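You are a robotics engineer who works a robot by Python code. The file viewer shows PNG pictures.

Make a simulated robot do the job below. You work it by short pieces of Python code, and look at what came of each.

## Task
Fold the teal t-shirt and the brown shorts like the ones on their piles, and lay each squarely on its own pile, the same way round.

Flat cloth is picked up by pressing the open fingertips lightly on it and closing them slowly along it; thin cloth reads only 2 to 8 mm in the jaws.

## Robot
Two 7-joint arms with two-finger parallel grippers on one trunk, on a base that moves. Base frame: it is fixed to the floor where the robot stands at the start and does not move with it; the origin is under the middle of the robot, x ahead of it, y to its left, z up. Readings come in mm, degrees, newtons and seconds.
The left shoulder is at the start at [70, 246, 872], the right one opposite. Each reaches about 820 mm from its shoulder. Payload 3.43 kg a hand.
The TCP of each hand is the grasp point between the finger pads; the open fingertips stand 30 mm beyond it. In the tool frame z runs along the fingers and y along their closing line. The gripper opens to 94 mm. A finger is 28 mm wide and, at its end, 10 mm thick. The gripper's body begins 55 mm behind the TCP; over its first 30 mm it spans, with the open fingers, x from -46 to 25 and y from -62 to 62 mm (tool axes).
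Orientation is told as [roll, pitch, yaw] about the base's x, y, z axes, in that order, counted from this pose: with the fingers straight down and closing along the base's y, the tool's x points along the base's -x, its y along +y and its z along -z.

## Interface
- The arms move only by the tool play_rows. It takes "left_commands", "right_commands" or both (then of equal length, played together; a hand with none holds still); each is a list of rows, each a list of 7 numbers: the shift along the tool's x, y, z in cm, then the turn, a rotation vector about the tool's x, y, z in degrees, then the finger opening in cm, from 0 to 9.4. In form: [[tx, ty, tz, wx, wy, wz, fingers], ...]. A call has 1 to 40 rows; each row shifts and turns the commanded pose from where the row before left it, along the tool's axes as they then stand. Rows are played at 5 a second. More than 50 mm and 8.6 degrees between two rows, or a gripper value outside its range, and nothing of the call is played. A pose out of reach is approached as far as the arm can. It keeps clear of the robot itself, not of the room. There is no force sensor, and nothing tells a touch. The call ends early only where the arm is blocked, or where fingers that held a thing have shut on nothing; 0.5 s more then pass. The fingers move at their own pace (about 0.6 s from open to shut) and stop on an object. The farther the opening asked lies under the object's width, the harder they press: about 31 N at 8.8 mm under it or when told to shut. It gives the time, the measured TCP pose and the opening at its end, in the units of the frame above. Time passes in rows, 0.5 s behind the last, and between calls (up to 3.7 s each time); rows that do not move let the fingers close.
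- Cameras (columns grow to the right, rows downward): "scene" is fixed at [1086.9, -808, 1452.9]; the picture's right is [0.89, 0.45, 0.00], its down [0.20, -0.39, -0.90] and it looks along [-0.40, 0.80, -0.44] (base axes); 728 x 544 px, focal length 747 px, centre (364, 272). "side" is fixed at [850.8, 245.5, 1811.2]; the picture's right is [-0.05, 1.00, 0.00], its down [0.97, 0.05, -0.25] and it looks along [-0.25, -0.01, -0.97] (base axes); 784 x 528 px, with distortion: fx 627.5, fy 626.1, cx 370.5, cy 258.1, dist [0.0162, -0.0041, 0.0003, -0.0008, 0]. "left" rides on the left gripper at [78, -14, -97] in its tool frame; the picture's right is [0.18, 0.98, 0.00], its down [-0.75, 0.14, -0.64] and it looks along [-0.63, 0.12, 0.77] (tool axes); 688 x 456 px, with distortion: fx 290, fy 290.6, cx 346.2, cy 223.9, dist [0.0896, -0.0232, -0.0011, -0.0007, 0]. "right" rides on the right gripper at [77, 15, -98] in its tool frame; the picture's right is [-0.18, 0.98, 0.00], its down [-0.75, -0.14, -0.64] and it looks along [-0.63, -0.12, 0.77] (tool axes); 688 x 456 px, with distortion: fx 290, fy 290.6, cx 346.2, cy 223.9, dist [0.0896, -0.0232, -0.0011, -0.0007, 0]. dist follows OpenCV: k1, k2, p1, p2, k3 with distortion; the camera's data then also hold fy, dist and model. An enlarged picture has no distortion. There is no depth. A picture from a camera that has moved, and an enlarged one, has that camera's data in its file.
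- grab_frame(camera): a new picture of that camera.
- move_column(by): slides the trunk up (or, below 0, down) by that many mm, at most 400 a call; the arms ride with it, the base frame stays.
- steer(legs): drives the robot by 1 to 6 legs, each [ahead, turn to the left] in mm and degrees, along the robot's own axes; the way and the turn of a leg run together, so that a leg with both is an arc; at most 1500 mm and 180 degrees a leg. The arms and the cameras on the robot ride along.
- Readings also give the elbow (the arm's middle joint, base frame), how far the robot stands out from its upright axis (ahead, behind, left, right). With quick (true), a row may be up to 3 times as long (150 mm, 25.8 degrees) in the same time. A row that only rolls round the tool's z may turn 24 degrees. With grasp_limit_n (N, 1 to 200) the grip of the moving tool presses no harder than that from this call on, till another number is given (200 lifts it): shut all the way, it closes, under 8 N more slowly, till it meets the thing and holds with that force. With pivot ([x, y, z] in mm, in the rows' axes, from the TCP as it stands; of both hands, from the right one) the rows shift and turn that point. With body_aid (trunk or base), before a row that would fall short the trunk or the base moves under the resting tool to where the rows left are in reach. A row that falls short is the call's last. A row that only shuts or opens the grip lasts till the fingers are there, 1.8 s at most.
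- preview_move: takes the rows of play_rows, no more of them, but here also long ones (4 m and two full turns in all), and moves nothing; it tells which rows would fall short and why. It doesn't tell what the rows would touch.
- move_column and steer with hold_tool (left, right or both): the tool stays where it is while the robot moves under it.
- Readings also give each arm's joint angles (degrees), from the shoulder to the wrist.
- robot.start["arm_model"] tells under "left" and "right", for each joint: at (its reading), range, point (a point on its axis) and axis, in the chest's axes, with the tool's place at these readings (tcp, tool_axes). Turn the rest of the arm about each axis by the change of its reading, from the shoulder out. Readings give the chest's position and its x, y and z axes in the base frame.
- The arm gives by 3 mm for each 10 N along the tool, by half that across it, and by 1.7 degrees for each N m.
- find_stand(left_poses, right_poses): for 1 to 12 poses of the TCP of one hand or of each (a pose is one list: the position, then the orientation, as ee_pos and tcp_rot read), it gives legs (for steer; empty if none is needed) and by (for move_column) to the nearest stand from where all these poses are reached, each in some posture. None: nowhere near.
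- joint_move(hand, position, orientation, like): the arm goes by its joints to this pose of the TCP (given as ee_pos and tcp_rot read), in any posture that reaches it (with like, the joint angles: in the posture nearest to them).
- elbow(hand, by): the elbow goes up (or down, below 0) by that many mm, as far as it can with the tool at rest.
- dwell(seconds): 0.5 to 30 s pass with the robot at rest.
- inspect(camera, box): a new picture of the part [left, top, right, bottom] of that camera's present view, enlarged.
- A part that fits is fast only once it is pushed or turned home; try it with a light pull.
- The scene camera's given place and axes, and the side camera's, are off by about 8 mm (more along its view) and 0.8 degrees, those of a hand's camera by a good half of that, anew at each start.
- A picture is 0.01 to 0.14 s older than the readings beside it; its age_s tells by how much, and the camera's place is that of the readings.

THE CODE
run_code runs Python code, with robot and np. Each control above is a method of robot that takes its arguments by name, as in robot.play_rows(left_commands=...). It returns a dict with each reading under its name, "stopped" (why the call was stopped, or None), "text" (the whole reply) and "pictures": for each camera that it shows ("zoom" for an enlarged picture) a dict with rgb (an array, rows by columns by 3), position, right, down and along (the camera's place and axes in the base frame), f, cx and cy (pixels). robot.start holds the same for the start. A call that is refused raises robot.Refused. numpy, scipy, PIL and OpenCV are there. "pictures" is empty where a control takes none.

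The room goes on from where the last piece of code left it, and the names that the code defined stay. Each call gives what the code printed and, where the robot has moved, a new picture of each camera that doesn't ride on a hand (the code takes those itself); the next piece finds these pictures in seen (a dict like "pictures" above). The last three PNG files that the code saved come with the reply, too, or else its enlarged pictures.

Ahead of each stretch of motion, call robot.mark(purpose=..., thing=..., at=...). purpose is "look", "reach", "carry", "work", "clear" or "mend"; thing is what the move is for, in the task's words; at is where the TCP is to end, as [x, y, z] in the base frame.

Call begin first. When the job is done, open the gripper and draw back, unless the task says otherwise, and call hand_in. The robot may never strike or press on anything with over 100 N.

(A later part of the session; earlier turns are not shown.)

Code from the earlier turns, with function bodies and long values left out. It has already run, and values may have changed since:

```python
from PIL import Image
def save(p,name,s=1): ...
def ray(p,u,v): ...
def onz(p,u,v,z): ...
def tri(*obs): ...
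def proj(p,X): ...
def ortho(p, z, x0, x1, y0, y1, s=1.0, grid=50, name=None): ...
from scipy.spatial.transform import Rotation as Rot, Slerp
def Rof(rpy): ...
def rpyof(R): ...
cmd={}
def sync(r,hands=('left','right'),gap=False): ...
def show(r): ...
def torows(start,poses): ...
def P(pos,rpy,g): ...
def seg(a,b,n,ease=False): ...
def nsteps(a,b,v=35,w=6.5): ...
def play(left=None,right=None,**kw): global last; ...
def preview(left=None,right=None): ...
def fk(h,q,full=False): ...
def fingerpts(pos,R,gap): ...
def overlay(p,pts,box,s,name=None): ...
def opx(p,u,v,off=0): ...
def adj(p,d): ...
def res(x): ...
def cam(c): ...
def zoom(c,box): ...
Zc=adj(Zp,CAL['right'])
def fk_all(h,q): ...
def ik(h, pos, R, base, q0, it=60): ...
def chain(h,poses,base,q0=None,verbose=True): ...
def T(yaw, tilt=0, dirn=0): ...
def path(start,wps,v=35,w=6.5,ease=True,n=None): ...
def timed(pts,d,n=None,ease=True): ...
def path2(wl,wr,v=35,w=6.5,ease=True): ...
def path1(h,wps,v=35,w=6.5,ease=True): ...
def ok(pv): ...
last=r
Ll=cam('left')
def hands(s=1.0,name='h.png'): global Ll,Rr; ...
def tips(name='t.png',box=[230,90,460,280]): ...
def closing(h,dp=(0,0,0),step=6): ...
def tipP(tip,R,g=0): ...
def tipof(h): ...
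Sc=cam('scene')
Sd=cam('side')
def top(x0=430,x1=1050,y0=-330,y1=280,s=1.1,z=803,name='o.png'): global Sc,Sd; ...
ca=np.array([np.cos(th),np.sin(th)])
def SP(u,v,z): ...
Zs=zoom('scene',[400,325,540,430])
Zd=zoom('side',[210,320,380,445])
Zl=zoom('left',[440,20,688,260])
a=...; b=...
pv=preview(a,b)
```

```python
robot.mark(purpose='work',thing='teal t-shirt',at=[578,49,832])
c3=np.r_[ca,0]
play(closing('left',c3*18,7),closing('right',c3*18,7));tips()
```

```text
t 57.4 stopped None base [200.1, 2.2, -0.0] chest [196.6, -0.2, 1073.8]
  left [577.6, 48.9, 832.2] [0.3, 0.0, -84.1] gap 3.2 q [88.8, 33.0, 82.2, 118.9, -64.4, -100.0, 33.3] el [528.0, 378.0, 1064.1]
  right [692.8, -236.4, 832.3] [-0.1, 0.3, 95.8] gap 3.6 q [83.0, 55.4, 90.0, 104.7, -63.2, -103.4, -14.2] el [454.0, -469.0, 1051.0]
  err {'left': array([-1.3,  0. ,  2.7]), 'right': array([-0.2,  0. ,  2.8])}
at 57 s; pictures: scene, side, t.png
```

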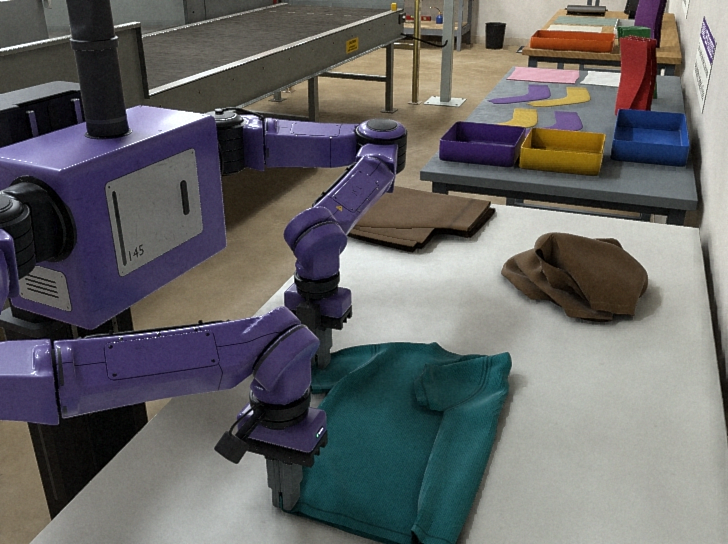

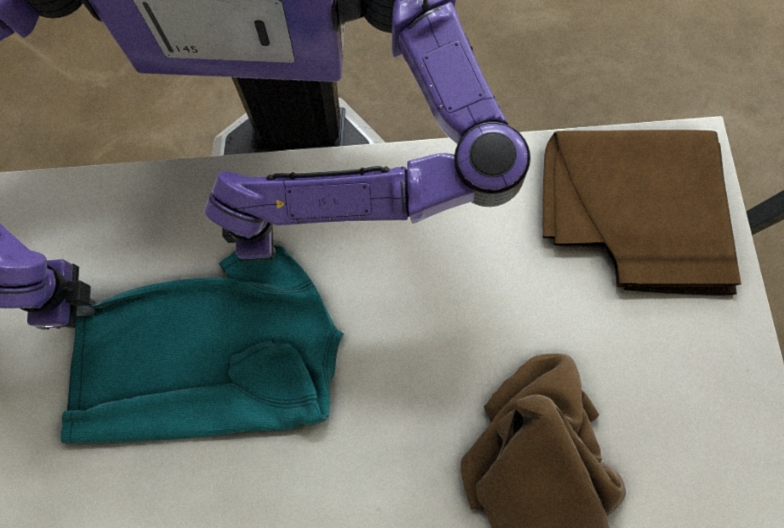

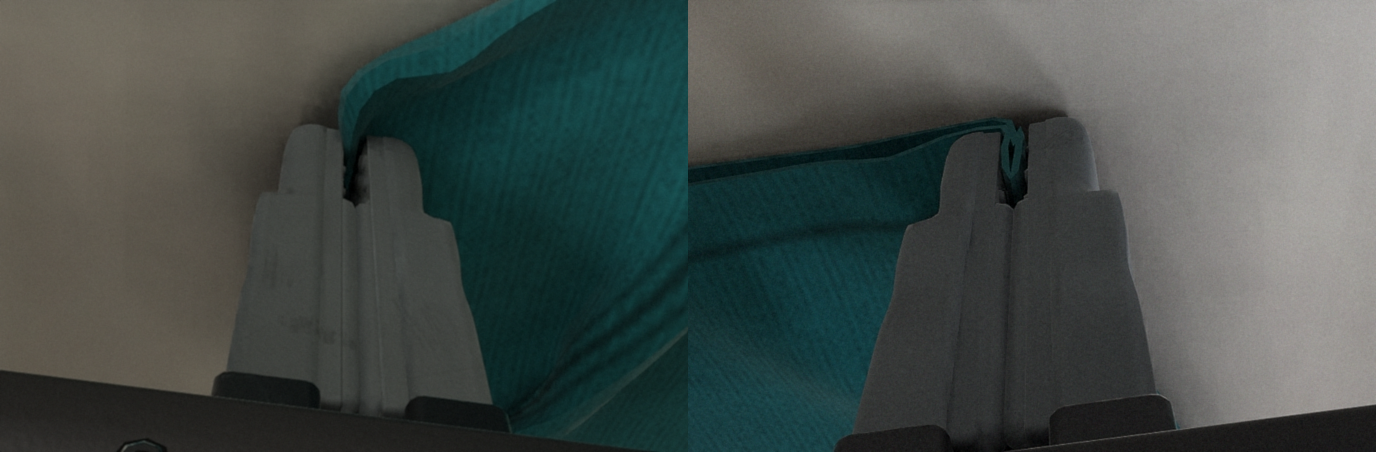

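```python
O=np.array([653,-259.])
wl=[tipP(SP(-32,322,850),T(-84,3)),tipP(SP(15,328,905),T(-84,5)),tipP(SP(85,329,932),T(-84,5)),tipP(SP(160,329,895),T(-84,3)),tipP(SP(200,329,828),T(-84,0))]
wr=[tipP(SP(46,18,820),T(96,0)),tipP(SP(60,17,838),T(96,0)),tipP(SP(82,16,847),T(96,0)),tipP(SP(103,16,838),T(96,0)),tipP(SP(114,16,816),T(96,0))]
a,b=path2(wl,wr,18)
print([round(np.linalg.norm(x[0]+30*x[1][:,2]-y[0]-30*y[1][:,2])) for x,y in zip(a,b)])
pv=preview(a,b);print(len(a))
if ok(pv):
    robot.mark(purpose='work',thing='teal t-shirt',at=a[-1][0].tolist())
    play(a,b);hands();top()
```

```text
[309, 311, 312, 314, 316, 318, 319, 320, 321, 322, 323, 324, 324, 324, 324, 324, 323, 323, 323, 323, 324, 324, 324, 324, 325]
every row is in reach
25
t 62.9 stopped None base [200.2, 2.2, -0.0] chest [198.6, -0.4, 1072.6]
  left [818.1, 88.8, 857.7] [0.2, 0.3, -84.1] gap 3.2 q [87.0, 16.4, 90.7, 59.9, -58.5, -107.4, -6.1] el [555.0, 298.0, 1058.0]
  right [765.4, -231.3, 846.4] [0.1, 0.2, 95.9] gap 3.6 q [84.7, 44.1, 91.7, 85.4, -60.0, -106.5, -20.9] el [494.0, -428.0, 1052.0]
  err {'left': array([ 0.6, -0.3, -0.3]), 'right': array([ 0.7, -0.1,  0.4])}
at 63 s; pictures: scene, side, h.png, o.png
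```

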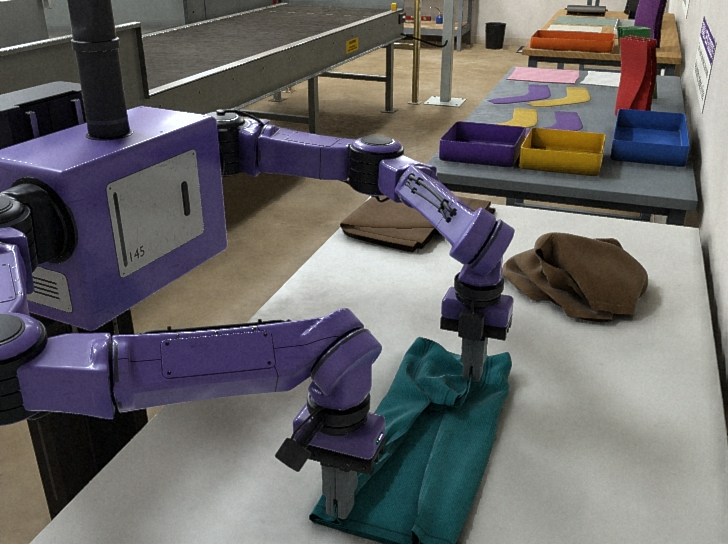

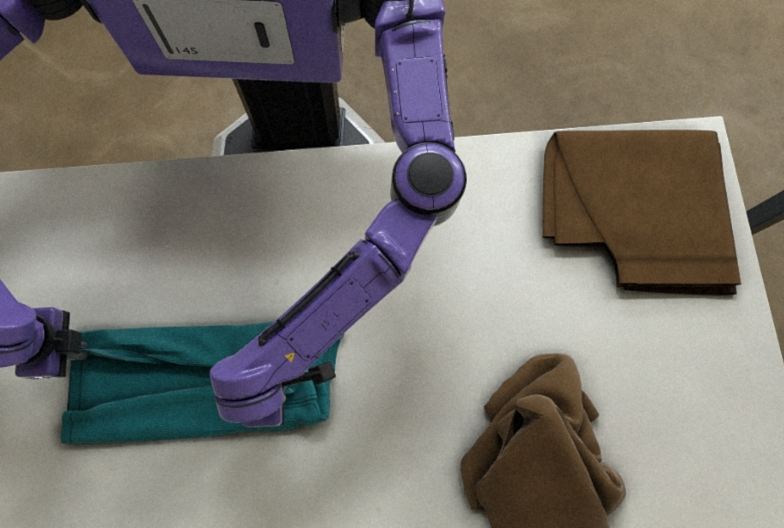

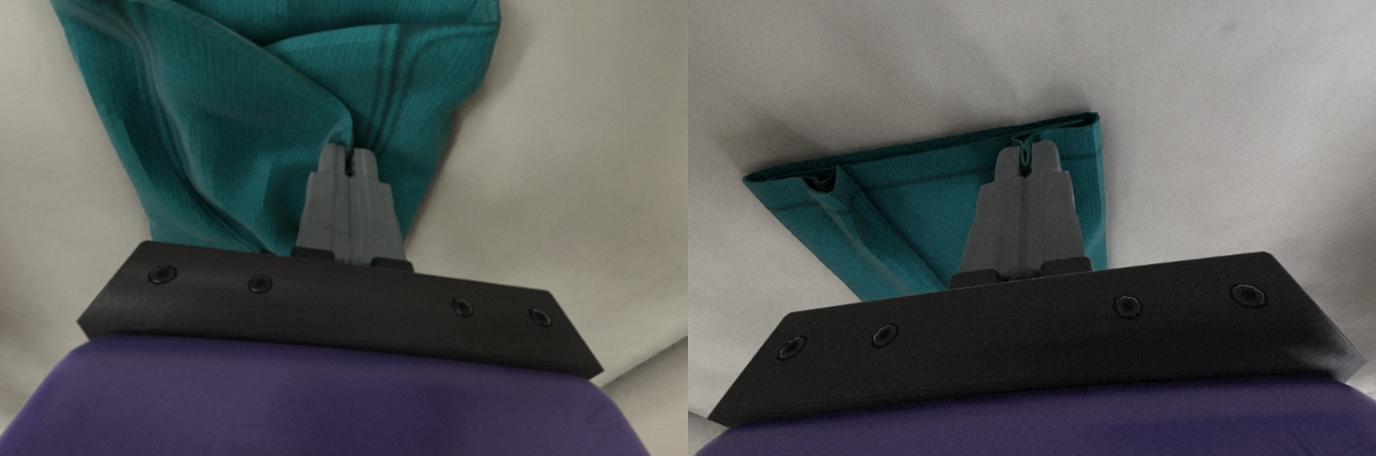

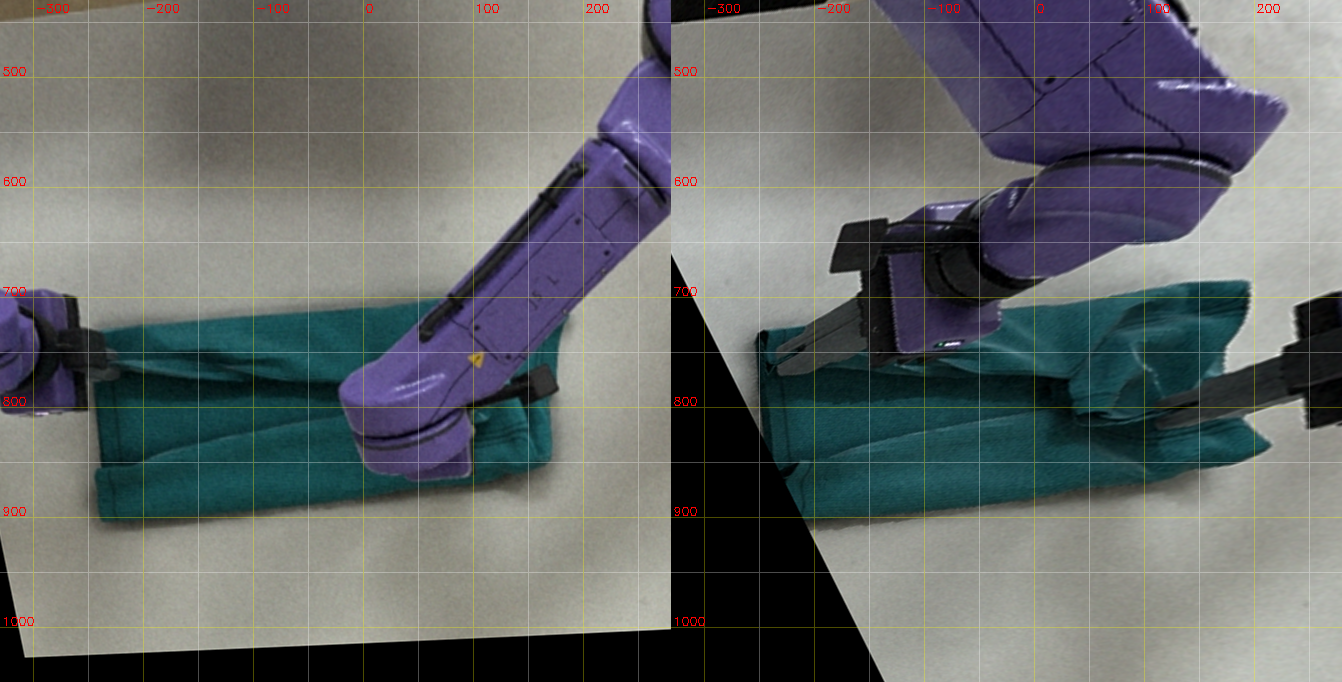

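```python
robot.mark(purpose='clear',thing='teal t-shirt',at=[800,-230,940])
a1,b1=path2([tipP(SP(213,329,824),T(-84),28)],[tipP(SP(126,16,813),T(96),28)],4,ease=False)
keep=dict(cmd);cmd['left'],cmd['right']=a1[-1],b1[-1]
a2,b2=path2([tipP(SP(250,329,823),T(-84),28),tipP(SP(255,329,860),T(-80),32),tipP(SP(225,300,940),T(-60,12),44)],[tipP(SP(166,16,812),T(96),28),tipP(SP(168,12,850),T(92),32),tipP(SP(110,-30,910),T(70,12),44)],16);cmd.update(keep)
a,b=a1+a2,b1+b2
pv=preview(a,b);print(len(a))
if ok(pv):
    play(a,b);hands();top()
```

```text
every row is in reach
18
t 67.5 stopped None base [200.2, 2.2, -0.0] chest [198.3, -0.5, 1071.4]
  left [839.3, 63.0, 968.9] [10.5, -5.8, -60.8] gap 44.3 q [98.8, 14.4, 90.3, 61.3, -58.5, -106.9, 20.9] el [554.0, 288.0, 1115.0]
  right [760.0, -277.5, 938.9] [-11.2, -4.0, 70.4] gap 44.6 q [96.1, 56.5, 90.8, 97.4, -60.8, -104.6, 3.7] el [450.0, -473.0, 1091.0]
  err {'left': array([ 0.1,  0.1, -0.4]), 'right': array([ 0.7, -0.2, -0.4])}
at 67 s; pictures: scene, side, h.png, o.png
```

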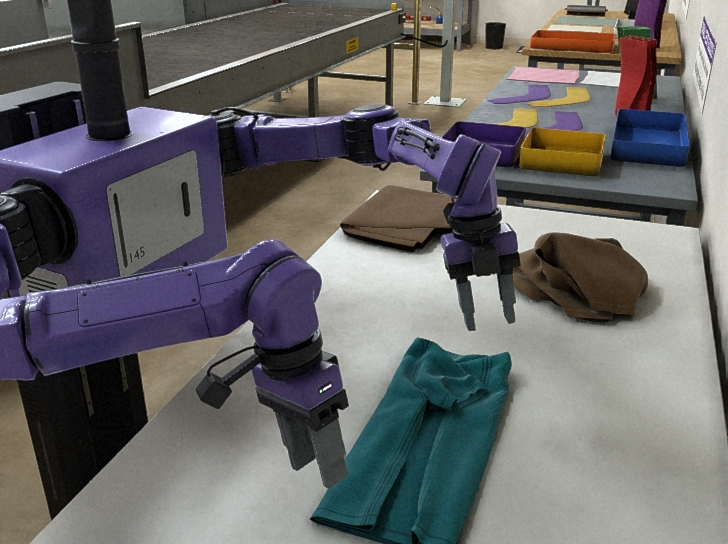

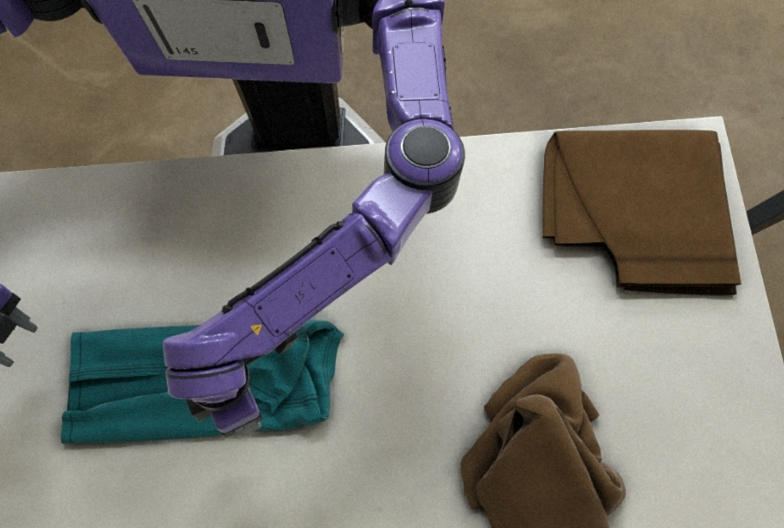

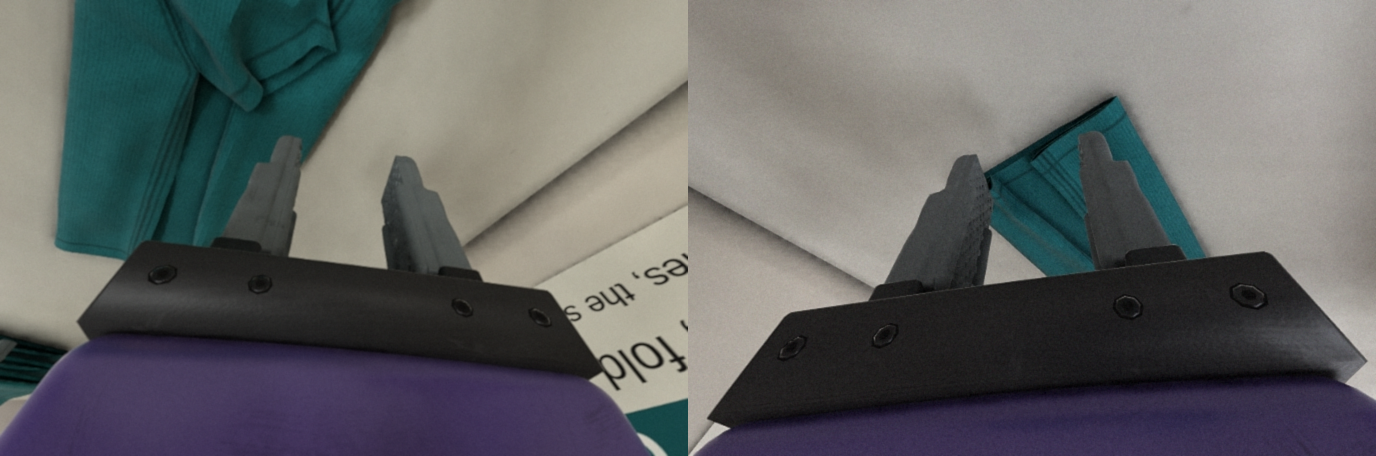

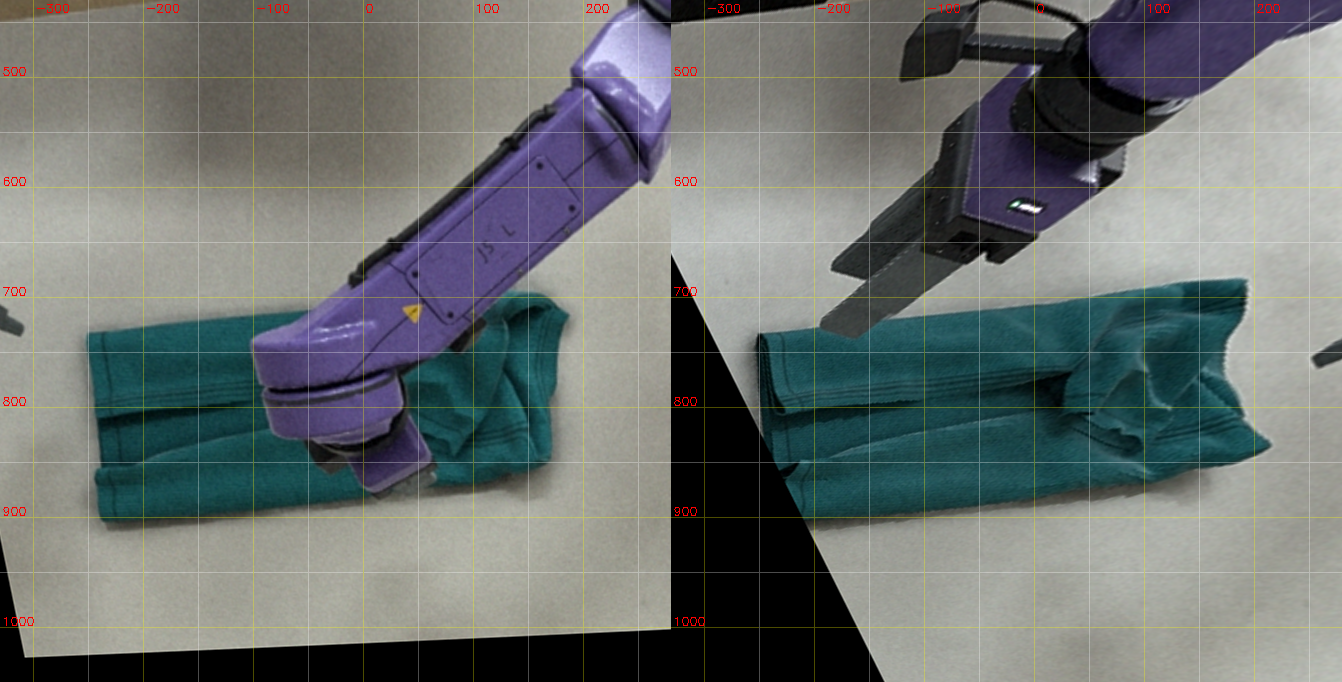

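```python
def vline(pa,ua,va,pb,ub,vb):
    o1,d1=ray(pa,ua,va);o2,d2=ray(pb,ub,vb)
    t=np.linalg.solve(np.stack([d1[:2],-d2[:2]],1),(o2-o1)[:2]);return (o1+t[0]*d1)[:2]
print('column front-left',vline(Sc,144,400,Sd,338,120),'front-right',vline(Sc,72,440,Sd,247,120))
def segdist(a0,a1,b0,b1):
    s=np.linspace(0,1,12)[:,None];A=a0+(a1-a0)*s;B=b0+(b1-b0)*s
    return np.linalg.norm(A[:,None]-B[None],axis=2).min()
def caps(h,q,base):
    x,X,pts,ax=fk_all(h,q);Rb=Rot.from_euler('z',base[2],degrees=True).as_matrix();t=np.array([base[0],base[1],base[3]])
    W=lambda v:Rb@v+t
    sy=-14 if h=='left' else 15
    return [('upper',W(pts[1]),W(pts[3]),55),('fore',W(pts[3]),W(pts[5]),55),('wrist',W(pts[5]),W(x+X@[0,0,-130]),55),
            ('body',W(x+X@[-8,-30,-85]),W(x+X@[-8,30,-85]),42),('cam',W(x+X@[80,sy,-100]),W(x+X@[80,sy,-100]),25)]
def both(pl,pr,base,ql=None,qr=None):
    ql=np.array(last['left_joint angles'] if ql is None else ql);qr=np.array(last['right_joint angles'] if qr is None else qr)
    for a,b in zip(pl,pr):
        ql,e1,el1=ik('left',a[0],a[1],base,ql);qr,e2,el2=ik('right',b[0],b[1],base,qr)
        d=min((segdist(x[1],x[2],y[1],y[2])-x[3]-y[3],x[0],y[0]) for x in caps('left',ql,base) for y in caps('right',qr,base))
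        print(a[0].round(),b[0].round(),'err %.0f %.0f'%(e1,e2),'clear %.0f %s %s'%d,'ql',ql.round().astype(int).tolist(),'qr',qr.round().astype(int).tolist(),'elz',int(el1[2]),int(el2[2]))
    return ql,qr
O=np.array([818,-244.]);th=np.radians(5.4);ca=np.array([np.cos(th),np.sin(th)]);al=np.array([-np.sin(th),np.cos(th)])
def FL(v,z,g=0,t=0): return tipP(SP(66,v,z),T(5.4,t,5.4),g)
def FR(v,z,g=0,t=18): return tipP(SP(-62,v,z),T(5.4,t,5.4),g)
for B in [(262,-30,-26,1072),(280,-40,-26,1072),(290,0,-30,1072)]:
    print(B)
    both([FL(18,802),FL(230,980,t=10),FL(400,835),FL(235,805)],[FR(18,802),FR(230,980,t=30),FR(400,835,t=25),FR(235,805)],B)
```

```text
column front-left [110.2 116.2] front-right [ 147.8 -101.6]
(262, -30, -26, 1072)
[ 882. -220.  832.] [ 745. -233.  831.] err 0 0 clear 11 cam body ql [92, 12, 75, 50, -50, -96, 98] qr [88, 19, 82, 92, -82, -81, 69] elz 1073 1060
[ 857.   -9. 1010.] [ 720.  -22. 1006.] err 0 0 clear 11 cam body ql [121, 56, 72, 101, -45, -112, 111] qr [108, -8, 92, 89, -72, -93, 96] elz 1159 1160
[846. 160. 865.] [706. 147. 862.] err 0 88 clear 47 cam body ql [109, 85, 67, 109, -57, -104, 87] qr [89, -23, 81, 78, -91, -81, 103] elz 1078 1002
[862.  -4. 835.] [725. -17. 834.] err 0 0 clear 11 cam body ql [103, 55, 66, 96, -57, -91, 97] qr [89, -14, 81, 78, -80, -87, 90] elz 1103 1064
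(280, -40, -26, 1072)
[ 882. -220.  832.] [ 745. -233.  831.] err 0 0 clear 11 cam body ql [94, 16, 74, 60, -51, -94, 102] qr [89, 20, 82, 97, -82, -82, 73] elz 1081 1062
[ 857.   -9. 1010.] [ 720.  -22. 1006.] err 0 0 clear 11 cam body ql [123, 59, 71, 106, -44, -113, 113] qr [109, -8, 93, 91, -71, -95, 100] elz 1158 1164
[846. 160. 865.] [706. 147. 862.] err 0 80 clear 45 cam body ql [112, 89, 65, 113, -58, -106, 88] qr [73, -23, 91, 80, -101, -96, 103] elz 1072 1058
[862.  -4. 835.] [725. -17. 834.] err 0 0 clear 11 cam body ql [106, 58, 63, 102, -58, -90, 99] qr [74, -13, 93, 82, -90, -103, 95] elz 1107 999
(290, 0, -30, 1072)
[ 882. -220.  832.] [ 745. -233.  831.] err 0 0 clear 11 cam body ql [94, 16, 73, 59, -51, -94, 105] qr [88, 21, 83, 96, -82, -81, 66] elz 1082 1058
[ 857.   -9. 1010.] [ 720.  -22. 1006.] err 0 0 clear 11 cam body ql [124, 59, 70, 108, -43, -113, 119] qr [108, -5, 93, 96, -72, -93, 96] elz 1162 1163
[846. 160. 865.] [706. 147. 862.] err 0 104 clear 31 cam body ql [115, 93, 63, 118, -58, -107, 96] qr [84, -23, 85, 79, -90, -96, 110] elz 1065 981
[862.  -4. 835.] [725. -17. 834.] err 0 0 clear 11 cam body ql [108, 58, 60, 104, -58, -88, 104] qr [82, -10, 87, 86, -85, -95, 92] elz 1112 1031
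at 67 s; pictures: none, as the robot has not moved
```

```python
import time
def score(pl,pr,base,ql=(100,30,75,90,-55,-100,60),qr=(90,30,85,90,-70,-95,60)):
    ql=np.array(ql,float);qr=np.array(qr,float);E=0;C=1e9;M=1e9
    for a,b in zip(pl,pr):
        ql,e1,el1=ik('left',a[0],a[1],base,ql,30);qr,e2,el2=ik('right',b[0],b[1],base,qr,30)
        E=max(E,e1,e2)
        if E>3: return E,0,0
        C=min(C,min(segdist(x[1],x[2],y[1],y[2])-x[3]-y[3] for x in caps('left',ql,base)[:3] for y in caps('right',qr,base)[:3]))
        M=min(M,ql[1]+23,qr[1]+23,ql[3]-20,qr[3]-20,144-ql[3],144-qr[3])
    return E,C,M
t0=time.time();out=[]
for x in (260,300,340):
  for y in (-60,0,60,120):
    for hd in (-30,-20,-10,0):
        B=(x,y,hd,1072)
        e=score([FL(18,802),FL(400,835)],[FR(18,802),FR(400,835,t=25)],B)
        if e[0]<3: out.append((round(e[2]),round(e[1]),B))
print(sorted(out)[::-1][:15],time.time()-t0)
out=[]
for x in (260,300,340):
  for y in (-120,-60,0,60):
    for hd in (0,10,20,30):
        B=(x,y,hd,1072)
        e=score([FR(18,802),FR(400,835,t=25)],[FL(18,802),FL(400,835)],B)
        if e[0]<3: out.append((round(e[2]),round(e[1]),B))
print(sorted(out)[::-1][:15],time.time()-t0)
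```

```text
[(0, 55, (340, 0, -10, 1072)), (0, 38, (340, 60, -30, 1072)), (-5, 56, (340, 60, -20, 1072))] 0.3462181091308594
[(0, 53, (340, -120, 20, 1072))] 0.6888585090637207
at 67 s; pictures: none, as the robot has not moved
```

```python
def lean(R,t,dirn):
    ax=np.array([np.sin(np.radians(dirn)),-np.cos(np.radians(dirn)),0]);return Rot.from_rotvec(ax*t,degrees=True).as_matrix()@R
def FL(v,z,g=0,t=0,s=0): return tipP(SP(66,v,z),lean(T(5.4,t,5.4),s,95.4),g)
def FR(v,z,g=0,t=18,s=0): return tipP(SP(-62,v,z),lean(T(5.4,t,5.4),s,95.4),g)
out=[]
for x in (260,290,320,350):
  for y in (-90,-60,-30,0,30):
    for hd in (-30,-25,-20,-15,-10):
        B=(x,y,hd,1072)
        e=score([FL(18,802),FL(400,835,s=35),FL(240,805)],[FR(18,802),FR(400,835,t=25,s=35),FR(240,805)],B)
        if e[0]<3: out.append((round(e[2]),round(e[1]),B))
print(sorted(out)[::-1][:25])
```

```text
[(21, 68, (350, 30, -25, 1072)), (20, 68, (320, 30, -25, 1072)), (20, 67, (350, 0, -20, 1072)), (19, 68, (350, -30, -15, 1072)), (19, 68, (320, 0, -20, 1072)), (18, 67, (320, -30, -15, 1072)), (16, 68, (350, 30, -20, 1072)), (16, 68, (350, 30, -30, 1072)), (15, 68, (350, 0, -25, 1072)), (15, 68, (350, -60, -10, 1072)), (15, 68, (320, 30, -30, 1072)), (15, 63, (320, -60, -10, 1072)), (14, 68, (350, 0, -15, 1072)), (14, 68, (350, -30, -20, 1072)), (14, 68, (320, 0, -25, 1072)), (13, 68, (350, -60, -15, 1072)), (13, 68, (320, -30, -20, 1072)), (13, 68, (320, -60, -15, 1072)), (13, 62, (290, 30, -25, 1072)), (12, 68, (350, -30, -10, 1072)), (12, 68, (350, -90, -10, 1072)), (12, 68, (290, 30, -30, 1072)), (12, 67, (320, -90, -10, 1072)), (12, 67, (290, 0, -25, 1072)), (12, 66, (290, -30, -20, 1072))]
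at 67 s; pictures: none, as the robot has not moved
```

```python
robot.mark(purpose='reach',thing='teal t-shirt',at=[882,-222,850])
r=robot.steer(legs=[[122,-20]]);last=r;sync(r);show(r)
Rr=cam('right');save(Rr,'r.png',1.5)
a,b=path2([FL(14,875,44),FL(15,838,44)],[FR(-30,885,44,t=16),FR(15,840,44,t=16)],30)
pv=preview(a,b);print(len(a))
top()
```

```text
t 69.3 stopped None base [320.7, -21.9, -20.5] chest [318.1, -22.7, 1071.3]
  left [941.5, -185.5, 968.3] [10.4, -5.8, -81.0] gap 44.3 q [98.8, 14.3, 90.2, 61.1, -58.5, -106.8, 20.8] el [751.0, 125.0, 1116.0]
  right [749.0, -477.6, 938.6] [-11.1, -4.0, 50.1] gap 44.6 q [96.2, 56.5, 90.7, 97.3, -60.7, -104.6, 3.5] el [390.0, -552.0, 1092.0]
every row is in reach
19
at 69 s; pictures: scene, side, r.png, o.png
```

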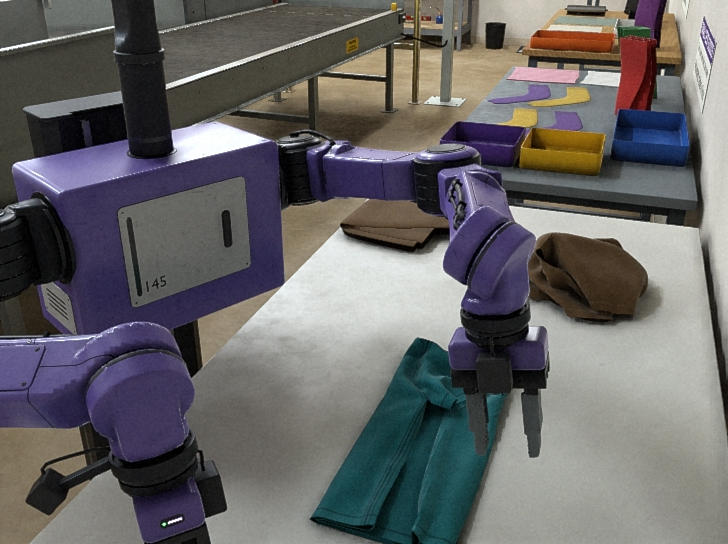

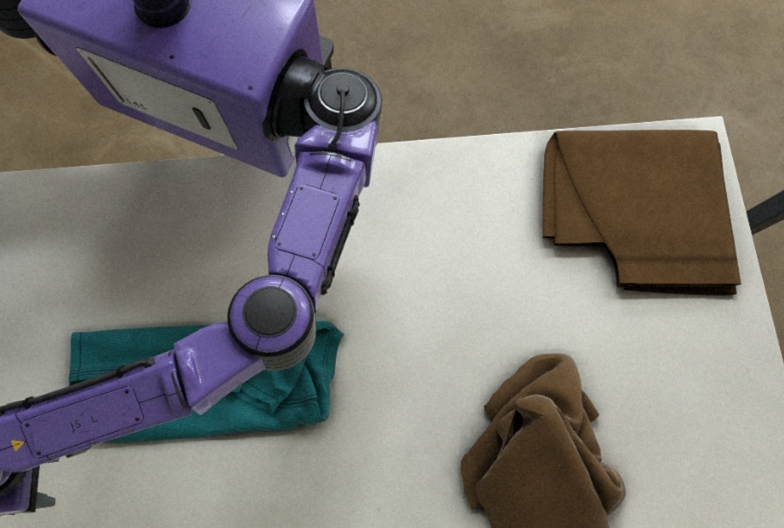

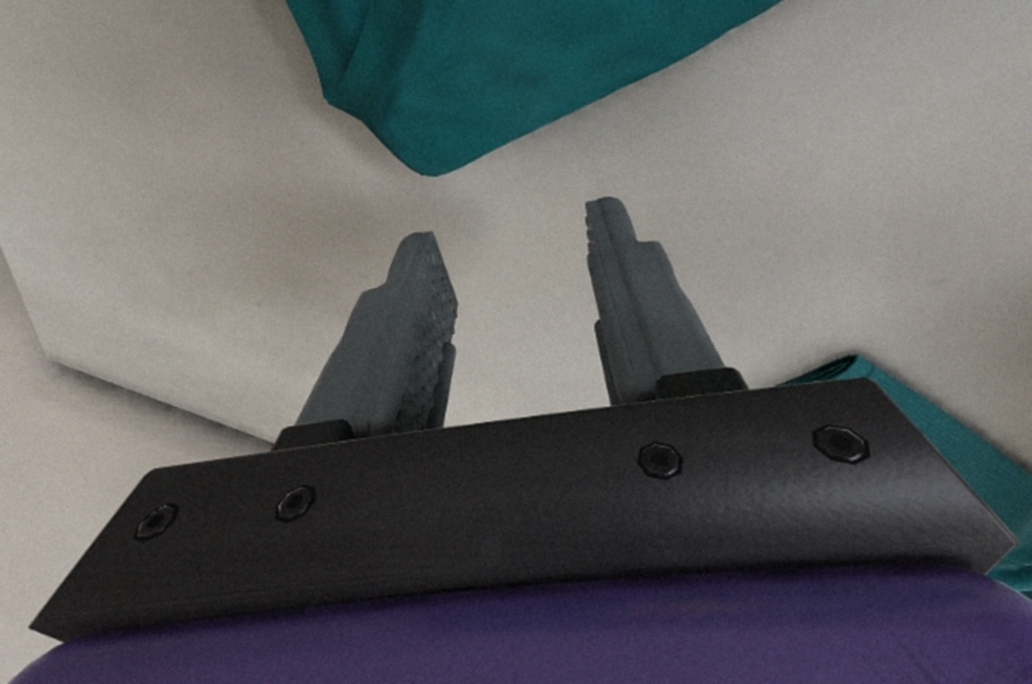

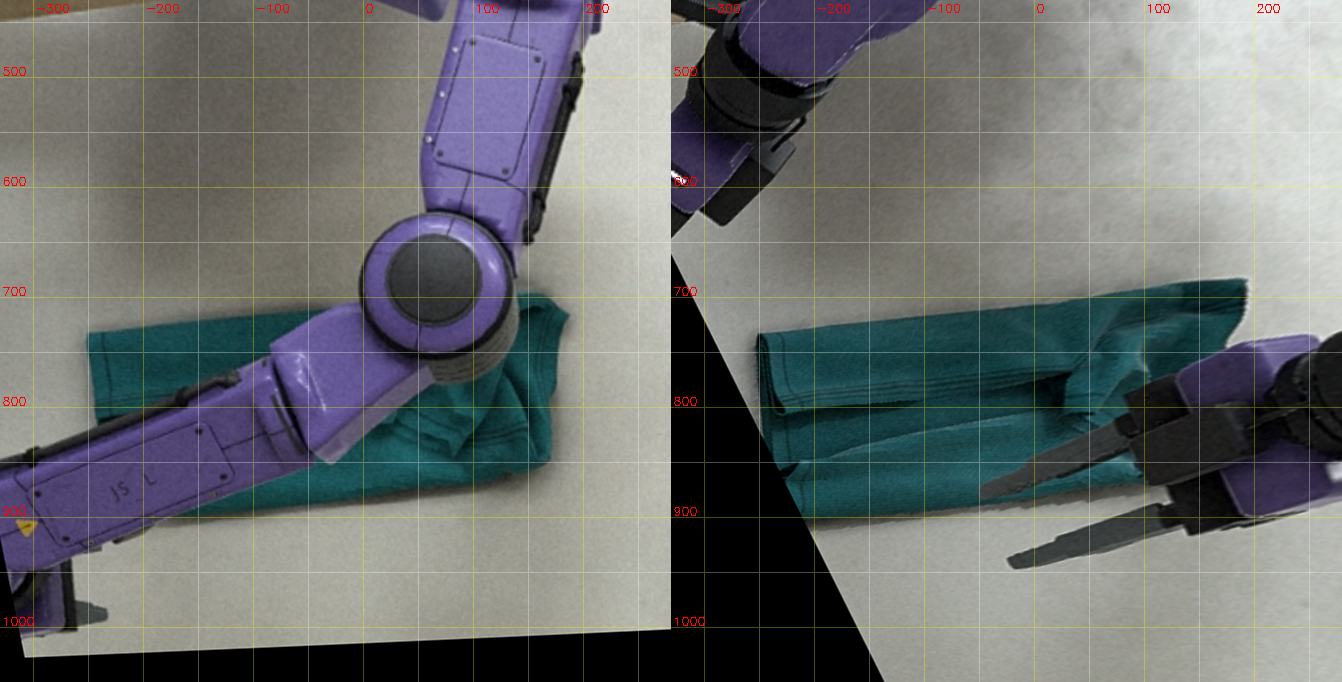

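```python
print('pile neck',tri((Zc,541/1.5,624/1.5),(Rr,326/1.5,101/1.5)),'pile shoulder',tri((Zc,626/1.5,610/1.5),(Rr,436/1.5,176/1.5)))
print('hem corner by right cam',onz(Rr,857/1.5,355/1.5,805))
play(a,b);hands(1.0)
```

```text
pile neck (array([ 771.4, -553.8,  878.2]), [2.3, 2.3]) pile shoulder (array([ 783. , -513.3,  858.5]), [2.2, 2.2])
hem corner by right cam [ 730.9 -250.9  805. ]
t 73.7 stopped None base [320.7, -21.8, -20.5] chest [317.6, -21.9, 1071.7]
  left [882.1, -222.3, 868.5] [0.0, -0.2, 5.4] gap 44.3 q [98.1, 4.5, 72.4, 56.1, -44.5, -96.7, 104.2] el [738.0, 78.0, 1104.0]
  right [746.0, -235.0, 869.8] [-0.1, -16.0, 5.3] gap 44.6 q [95.8, 35.0, 80.9, 112.2, -75.4, -87.0, 79.1] el [484.0, -499.0, 1093.0]
  err {'left': array([-0.2,  0.6,  0.5]), 'right': array([-0.6,  0.7,  1. ])}
at 74 s; pictures: scene, side, h.png
```

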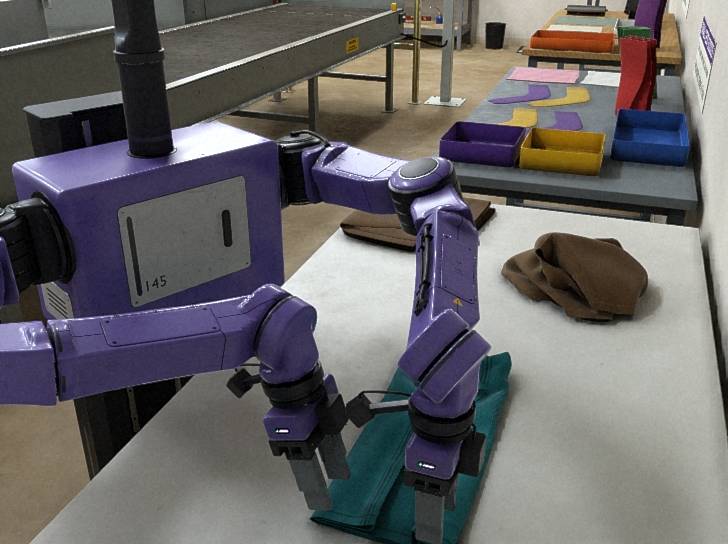

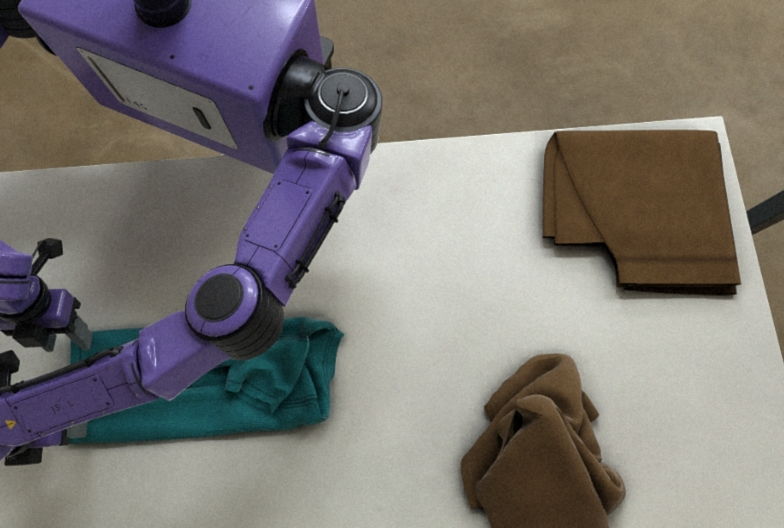

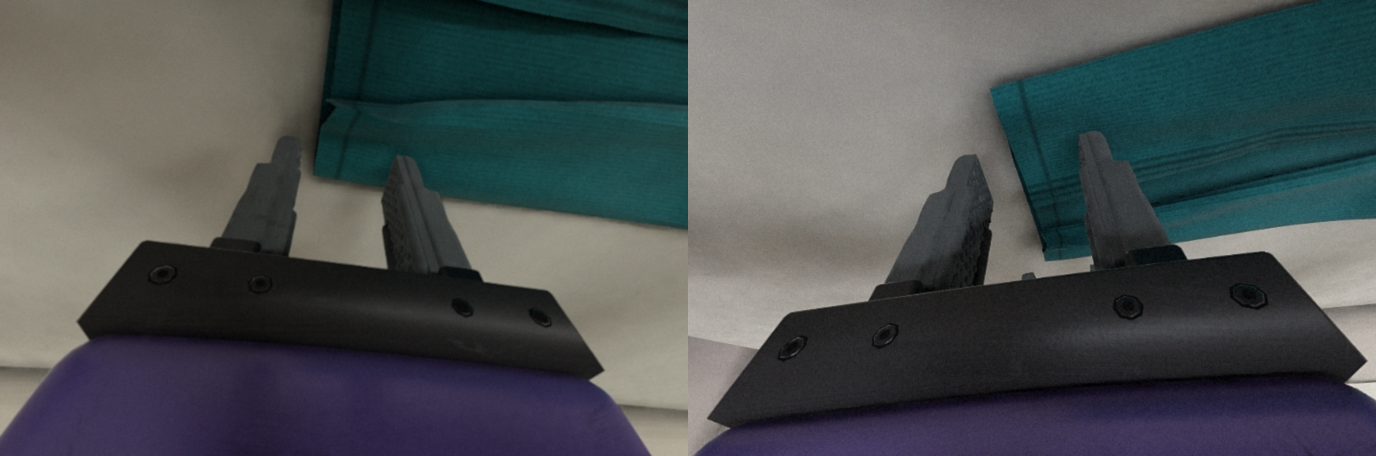

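```python
def uv(X): d=np.array(X)[:2]-O;return np.array([d@ca,d@al])
print(uv(onz(Ll,313,175,807)),uv(onz(Rr,991-688,88,807)))
robot.mark(purpose='reach',thing='teal t-shirt',at=FL(36,801)[0].tolist())
a,b=path2([FL(18,800.5,44)],[FR(18,804,44,t=16)],12)
play(a,b);tips('t0.png')
a3=np.r_[al,0]
robot.mark(purpose='work',thing='teal t-shirt',at=FL(36,801)[0].tolist())
play(closing('left',a3*20,6),closing('right',a3*20,6));tips()
```

```text
[85.8 -0.7] [-91.1   1.2]
t 75.2 stopped None base [320.7, -21.8, -20.5] chest [316.8, -21.6, 1071.8]
  left [880.9, -219.8, 834.0] [0.0, -0.3, 5.3] gap 44.3 q [95.5, 4.3, 70.2, 56.1, -47.1, -92.2, 102.4] el [739.0, 77.0, 1090.0]
  right [745.2, -232.4, 836.1] [0.1, -16.2, 5.2] gap 44.6 q [92.0, 34.3, 79.2, 111.5, -81.2, -83.8, 79.0] el [488.0, -497.0, 1075.0]
  err {'left': array([-1.1,  0.1,  3.5]), 'right': array([-1.1,  0.3,  3.3])}
t 77.1 stopped None base [320.7, -21.8, -20.5] chest [316.4, -22.0, 1070.9]
  left [878.7, -199.9, 834.2] [-0.1, -0.2, 5.3] gap 6.8 q [96.2, 9.4, 70.9, 63.0, -49.0, -91.7, 104.0] el [748.0, 102.0, 1092.0]
  right [743.5, -212.7, 836.0] [0.1, -16.2, 5.4] gap 5.8 q [92.7, 31.2, 78.7, 111.3, -81.0, -83.9, 81.7] el [499.0, -486.0, 1077.0]
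  err {'left': array([-1.4,  0.1,  3.7]), 'right': array([-1. ,  0.1,  3.2])}
at 77 s; pictures: scene, side, t0.png, t.png
```

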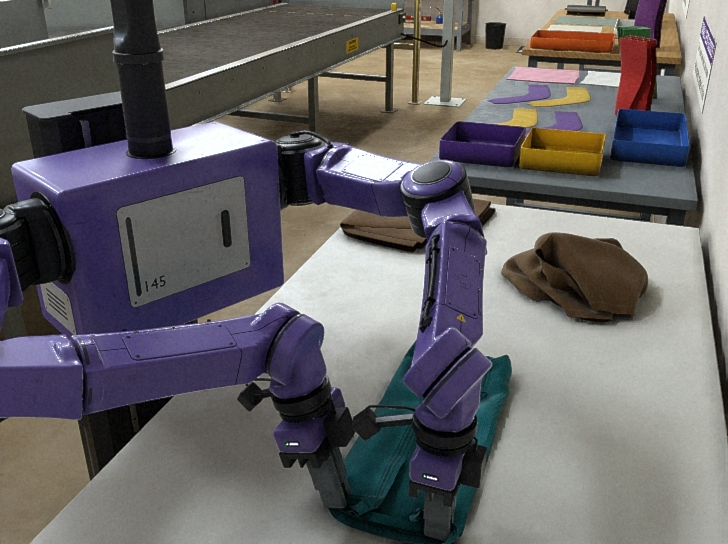

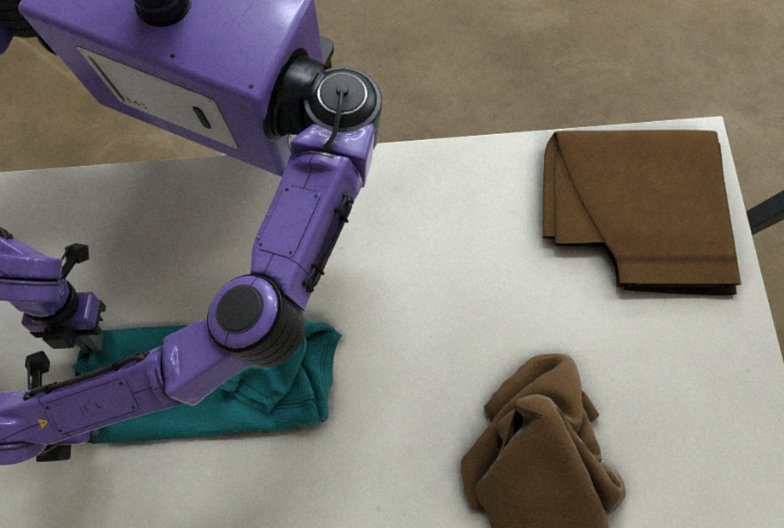

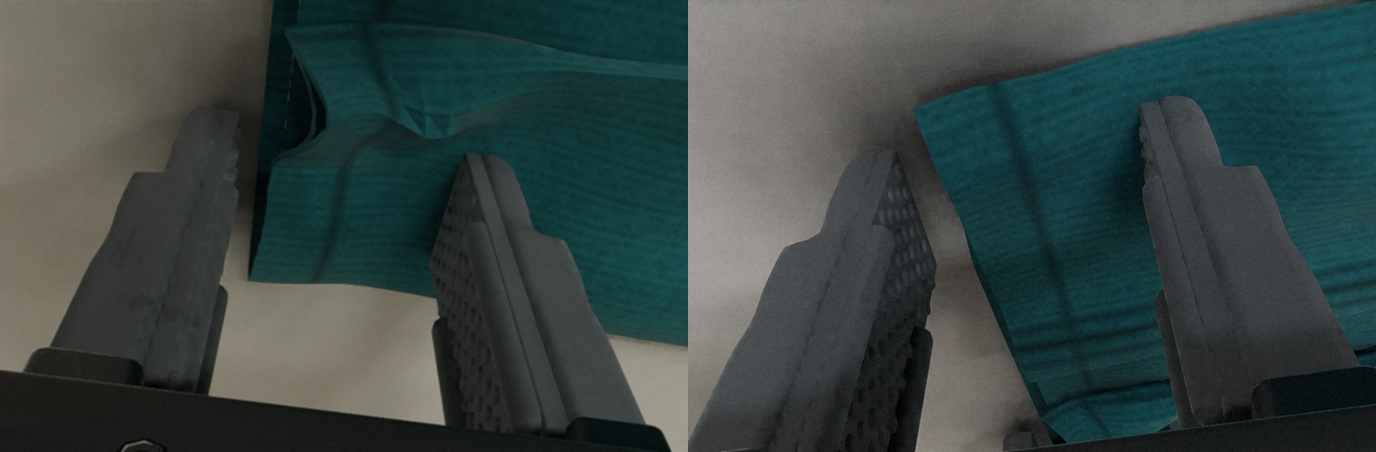

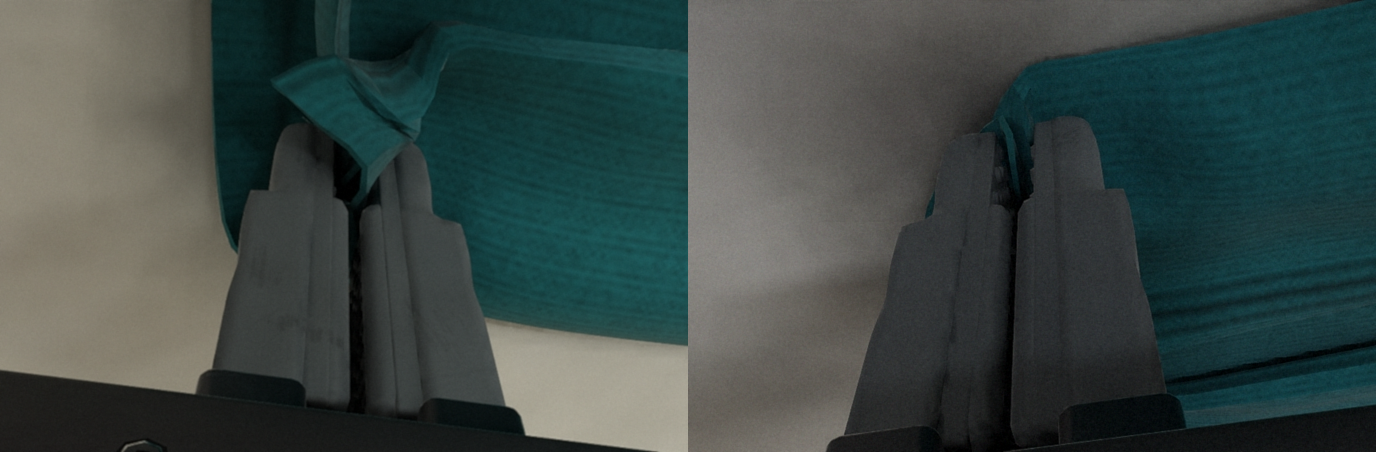

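```python
W=[(55,850,0,0),(95,905,3,3)]
a,b=path2([FL(v,z,0,t,s) for v,z,t,s in W],[FR(v,z+2,0,16+t,s) for v,z,t,s in W],18)
pv=preview(a,b)
if ok(pv):
    robot.mark(purpose='work',thing='teal t-shirt',at=FL(399,838)[0].tolist())
    play(a,b);save(zoom('scene',[290,390,520,544]),'z1.png',1.5);hands()
```

```text
every row is in reach
t 79.4 stopped None base [320.7, -21.8, -20.5] chest [317.8, -22.0, 1071.6]
  left [873.0, -144.1, 935.3] [2.8, -2.9, 5.2] gap 5.4 q [109.8, 20.0, 70.9, 78.2, -40.8, -102.2, 111.6] el [746.0, 159.0, 1158.0]
  right [736.9, -157.1, 935.7] [2.8, -18.9, 4.6] gap 5.4 q [102.5, 25.9, 85.7, 112.9, -68.2, -89.9, 89.7] el [513.0, -464.0, 1129.0]
  err {'left': array([-0.4,  0.8,  0.4]), 'right': array([-0.9,  0.6,  0.4])}
at 79 s; pictures: scene, side, z1.png, h.png
```

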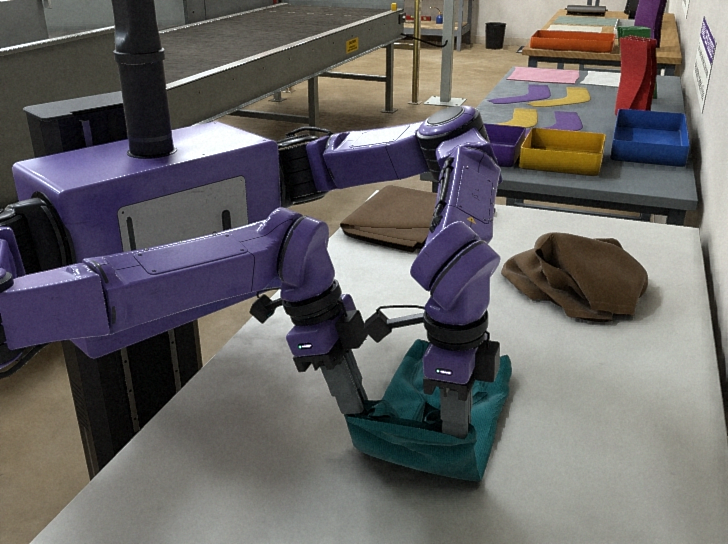

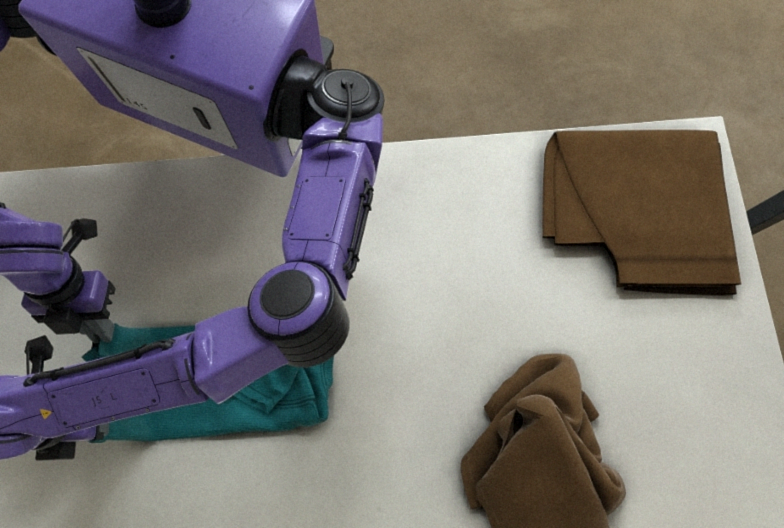

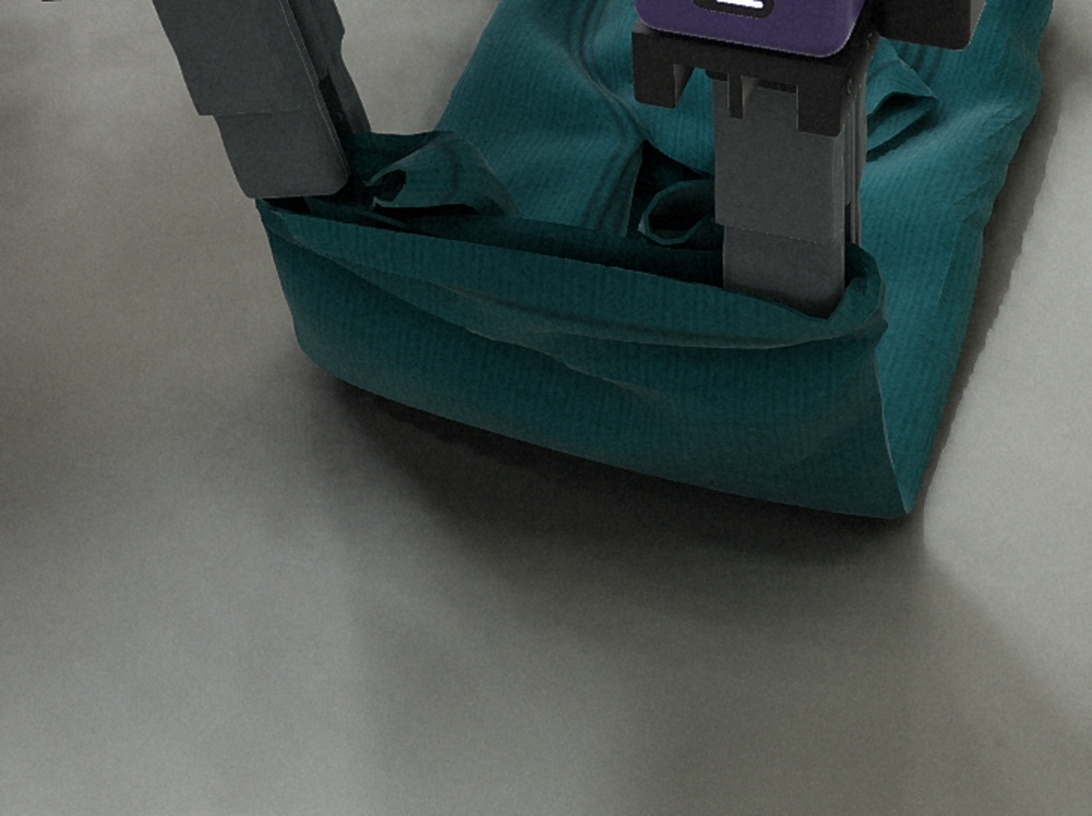

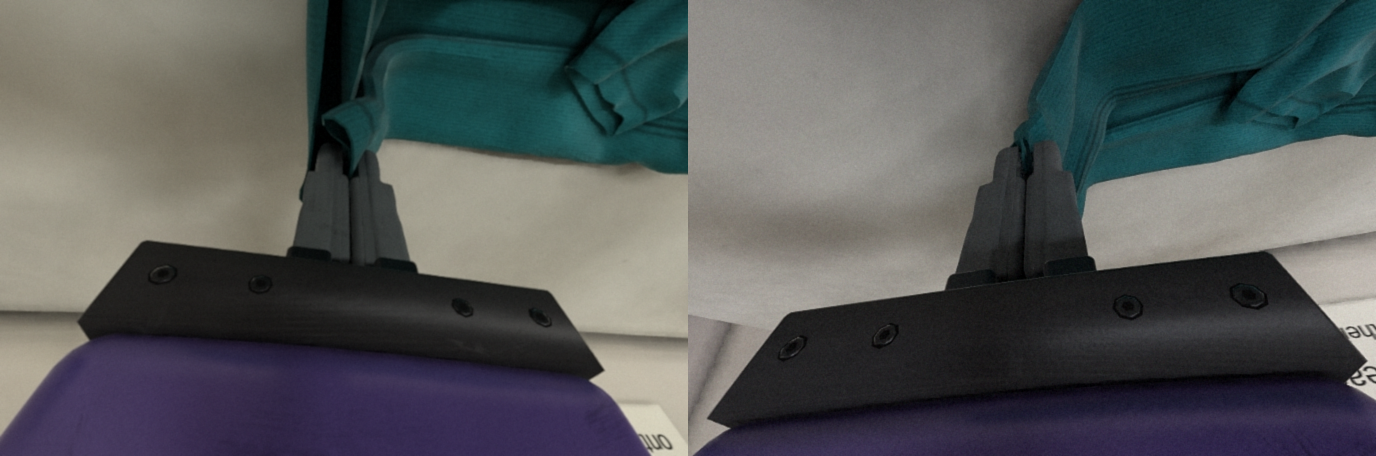

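```python
W=[(170,950,4,9),(260,956,5,15),(345,905,6,21),(392,846,7,25)]
a,b=path2([FL(v,z,0,t-3,s) for v,z,t,s in W],[FR(v,z+2,0,16+t,s) for v,z,t,s in W],22)
pv=preview(a,b)
if ok(pv):
    play(a,b);save(zoom('scene',[340,300,560,465]),'z1.png',1.5);hands();top(600,980,-150,280,1.6,810)
```

```text
every row is in reach
t 83.7 stopped None base [320.7, -21.8, -20.5] chest [317.9, -21.5, 1072.3]
  left [846.3, 140.5, 873.6] [25.0, -3.5, 3.8] gap 5.4 q [118.1, 59.0, 53.3, 113.6, -51.3, -119.2, 115.3] el [700.0, 350.0, 1136.9]
  right [707.7, 128.2, 873.2] [26.6, -20.8, -4.5] gap 5.4 q [93.4, -14.2, 81.7, 92.7, -92.6, -64.4, 111.9] el [588.0, -280.0, 1084.0]
  err {'left': array([0.4, 0.8, 0.5]), 'right': array([-1.1,  0.5,  0.2])}
at 84 s; pictures: scene, side, z1.png, h.png, o.png
```

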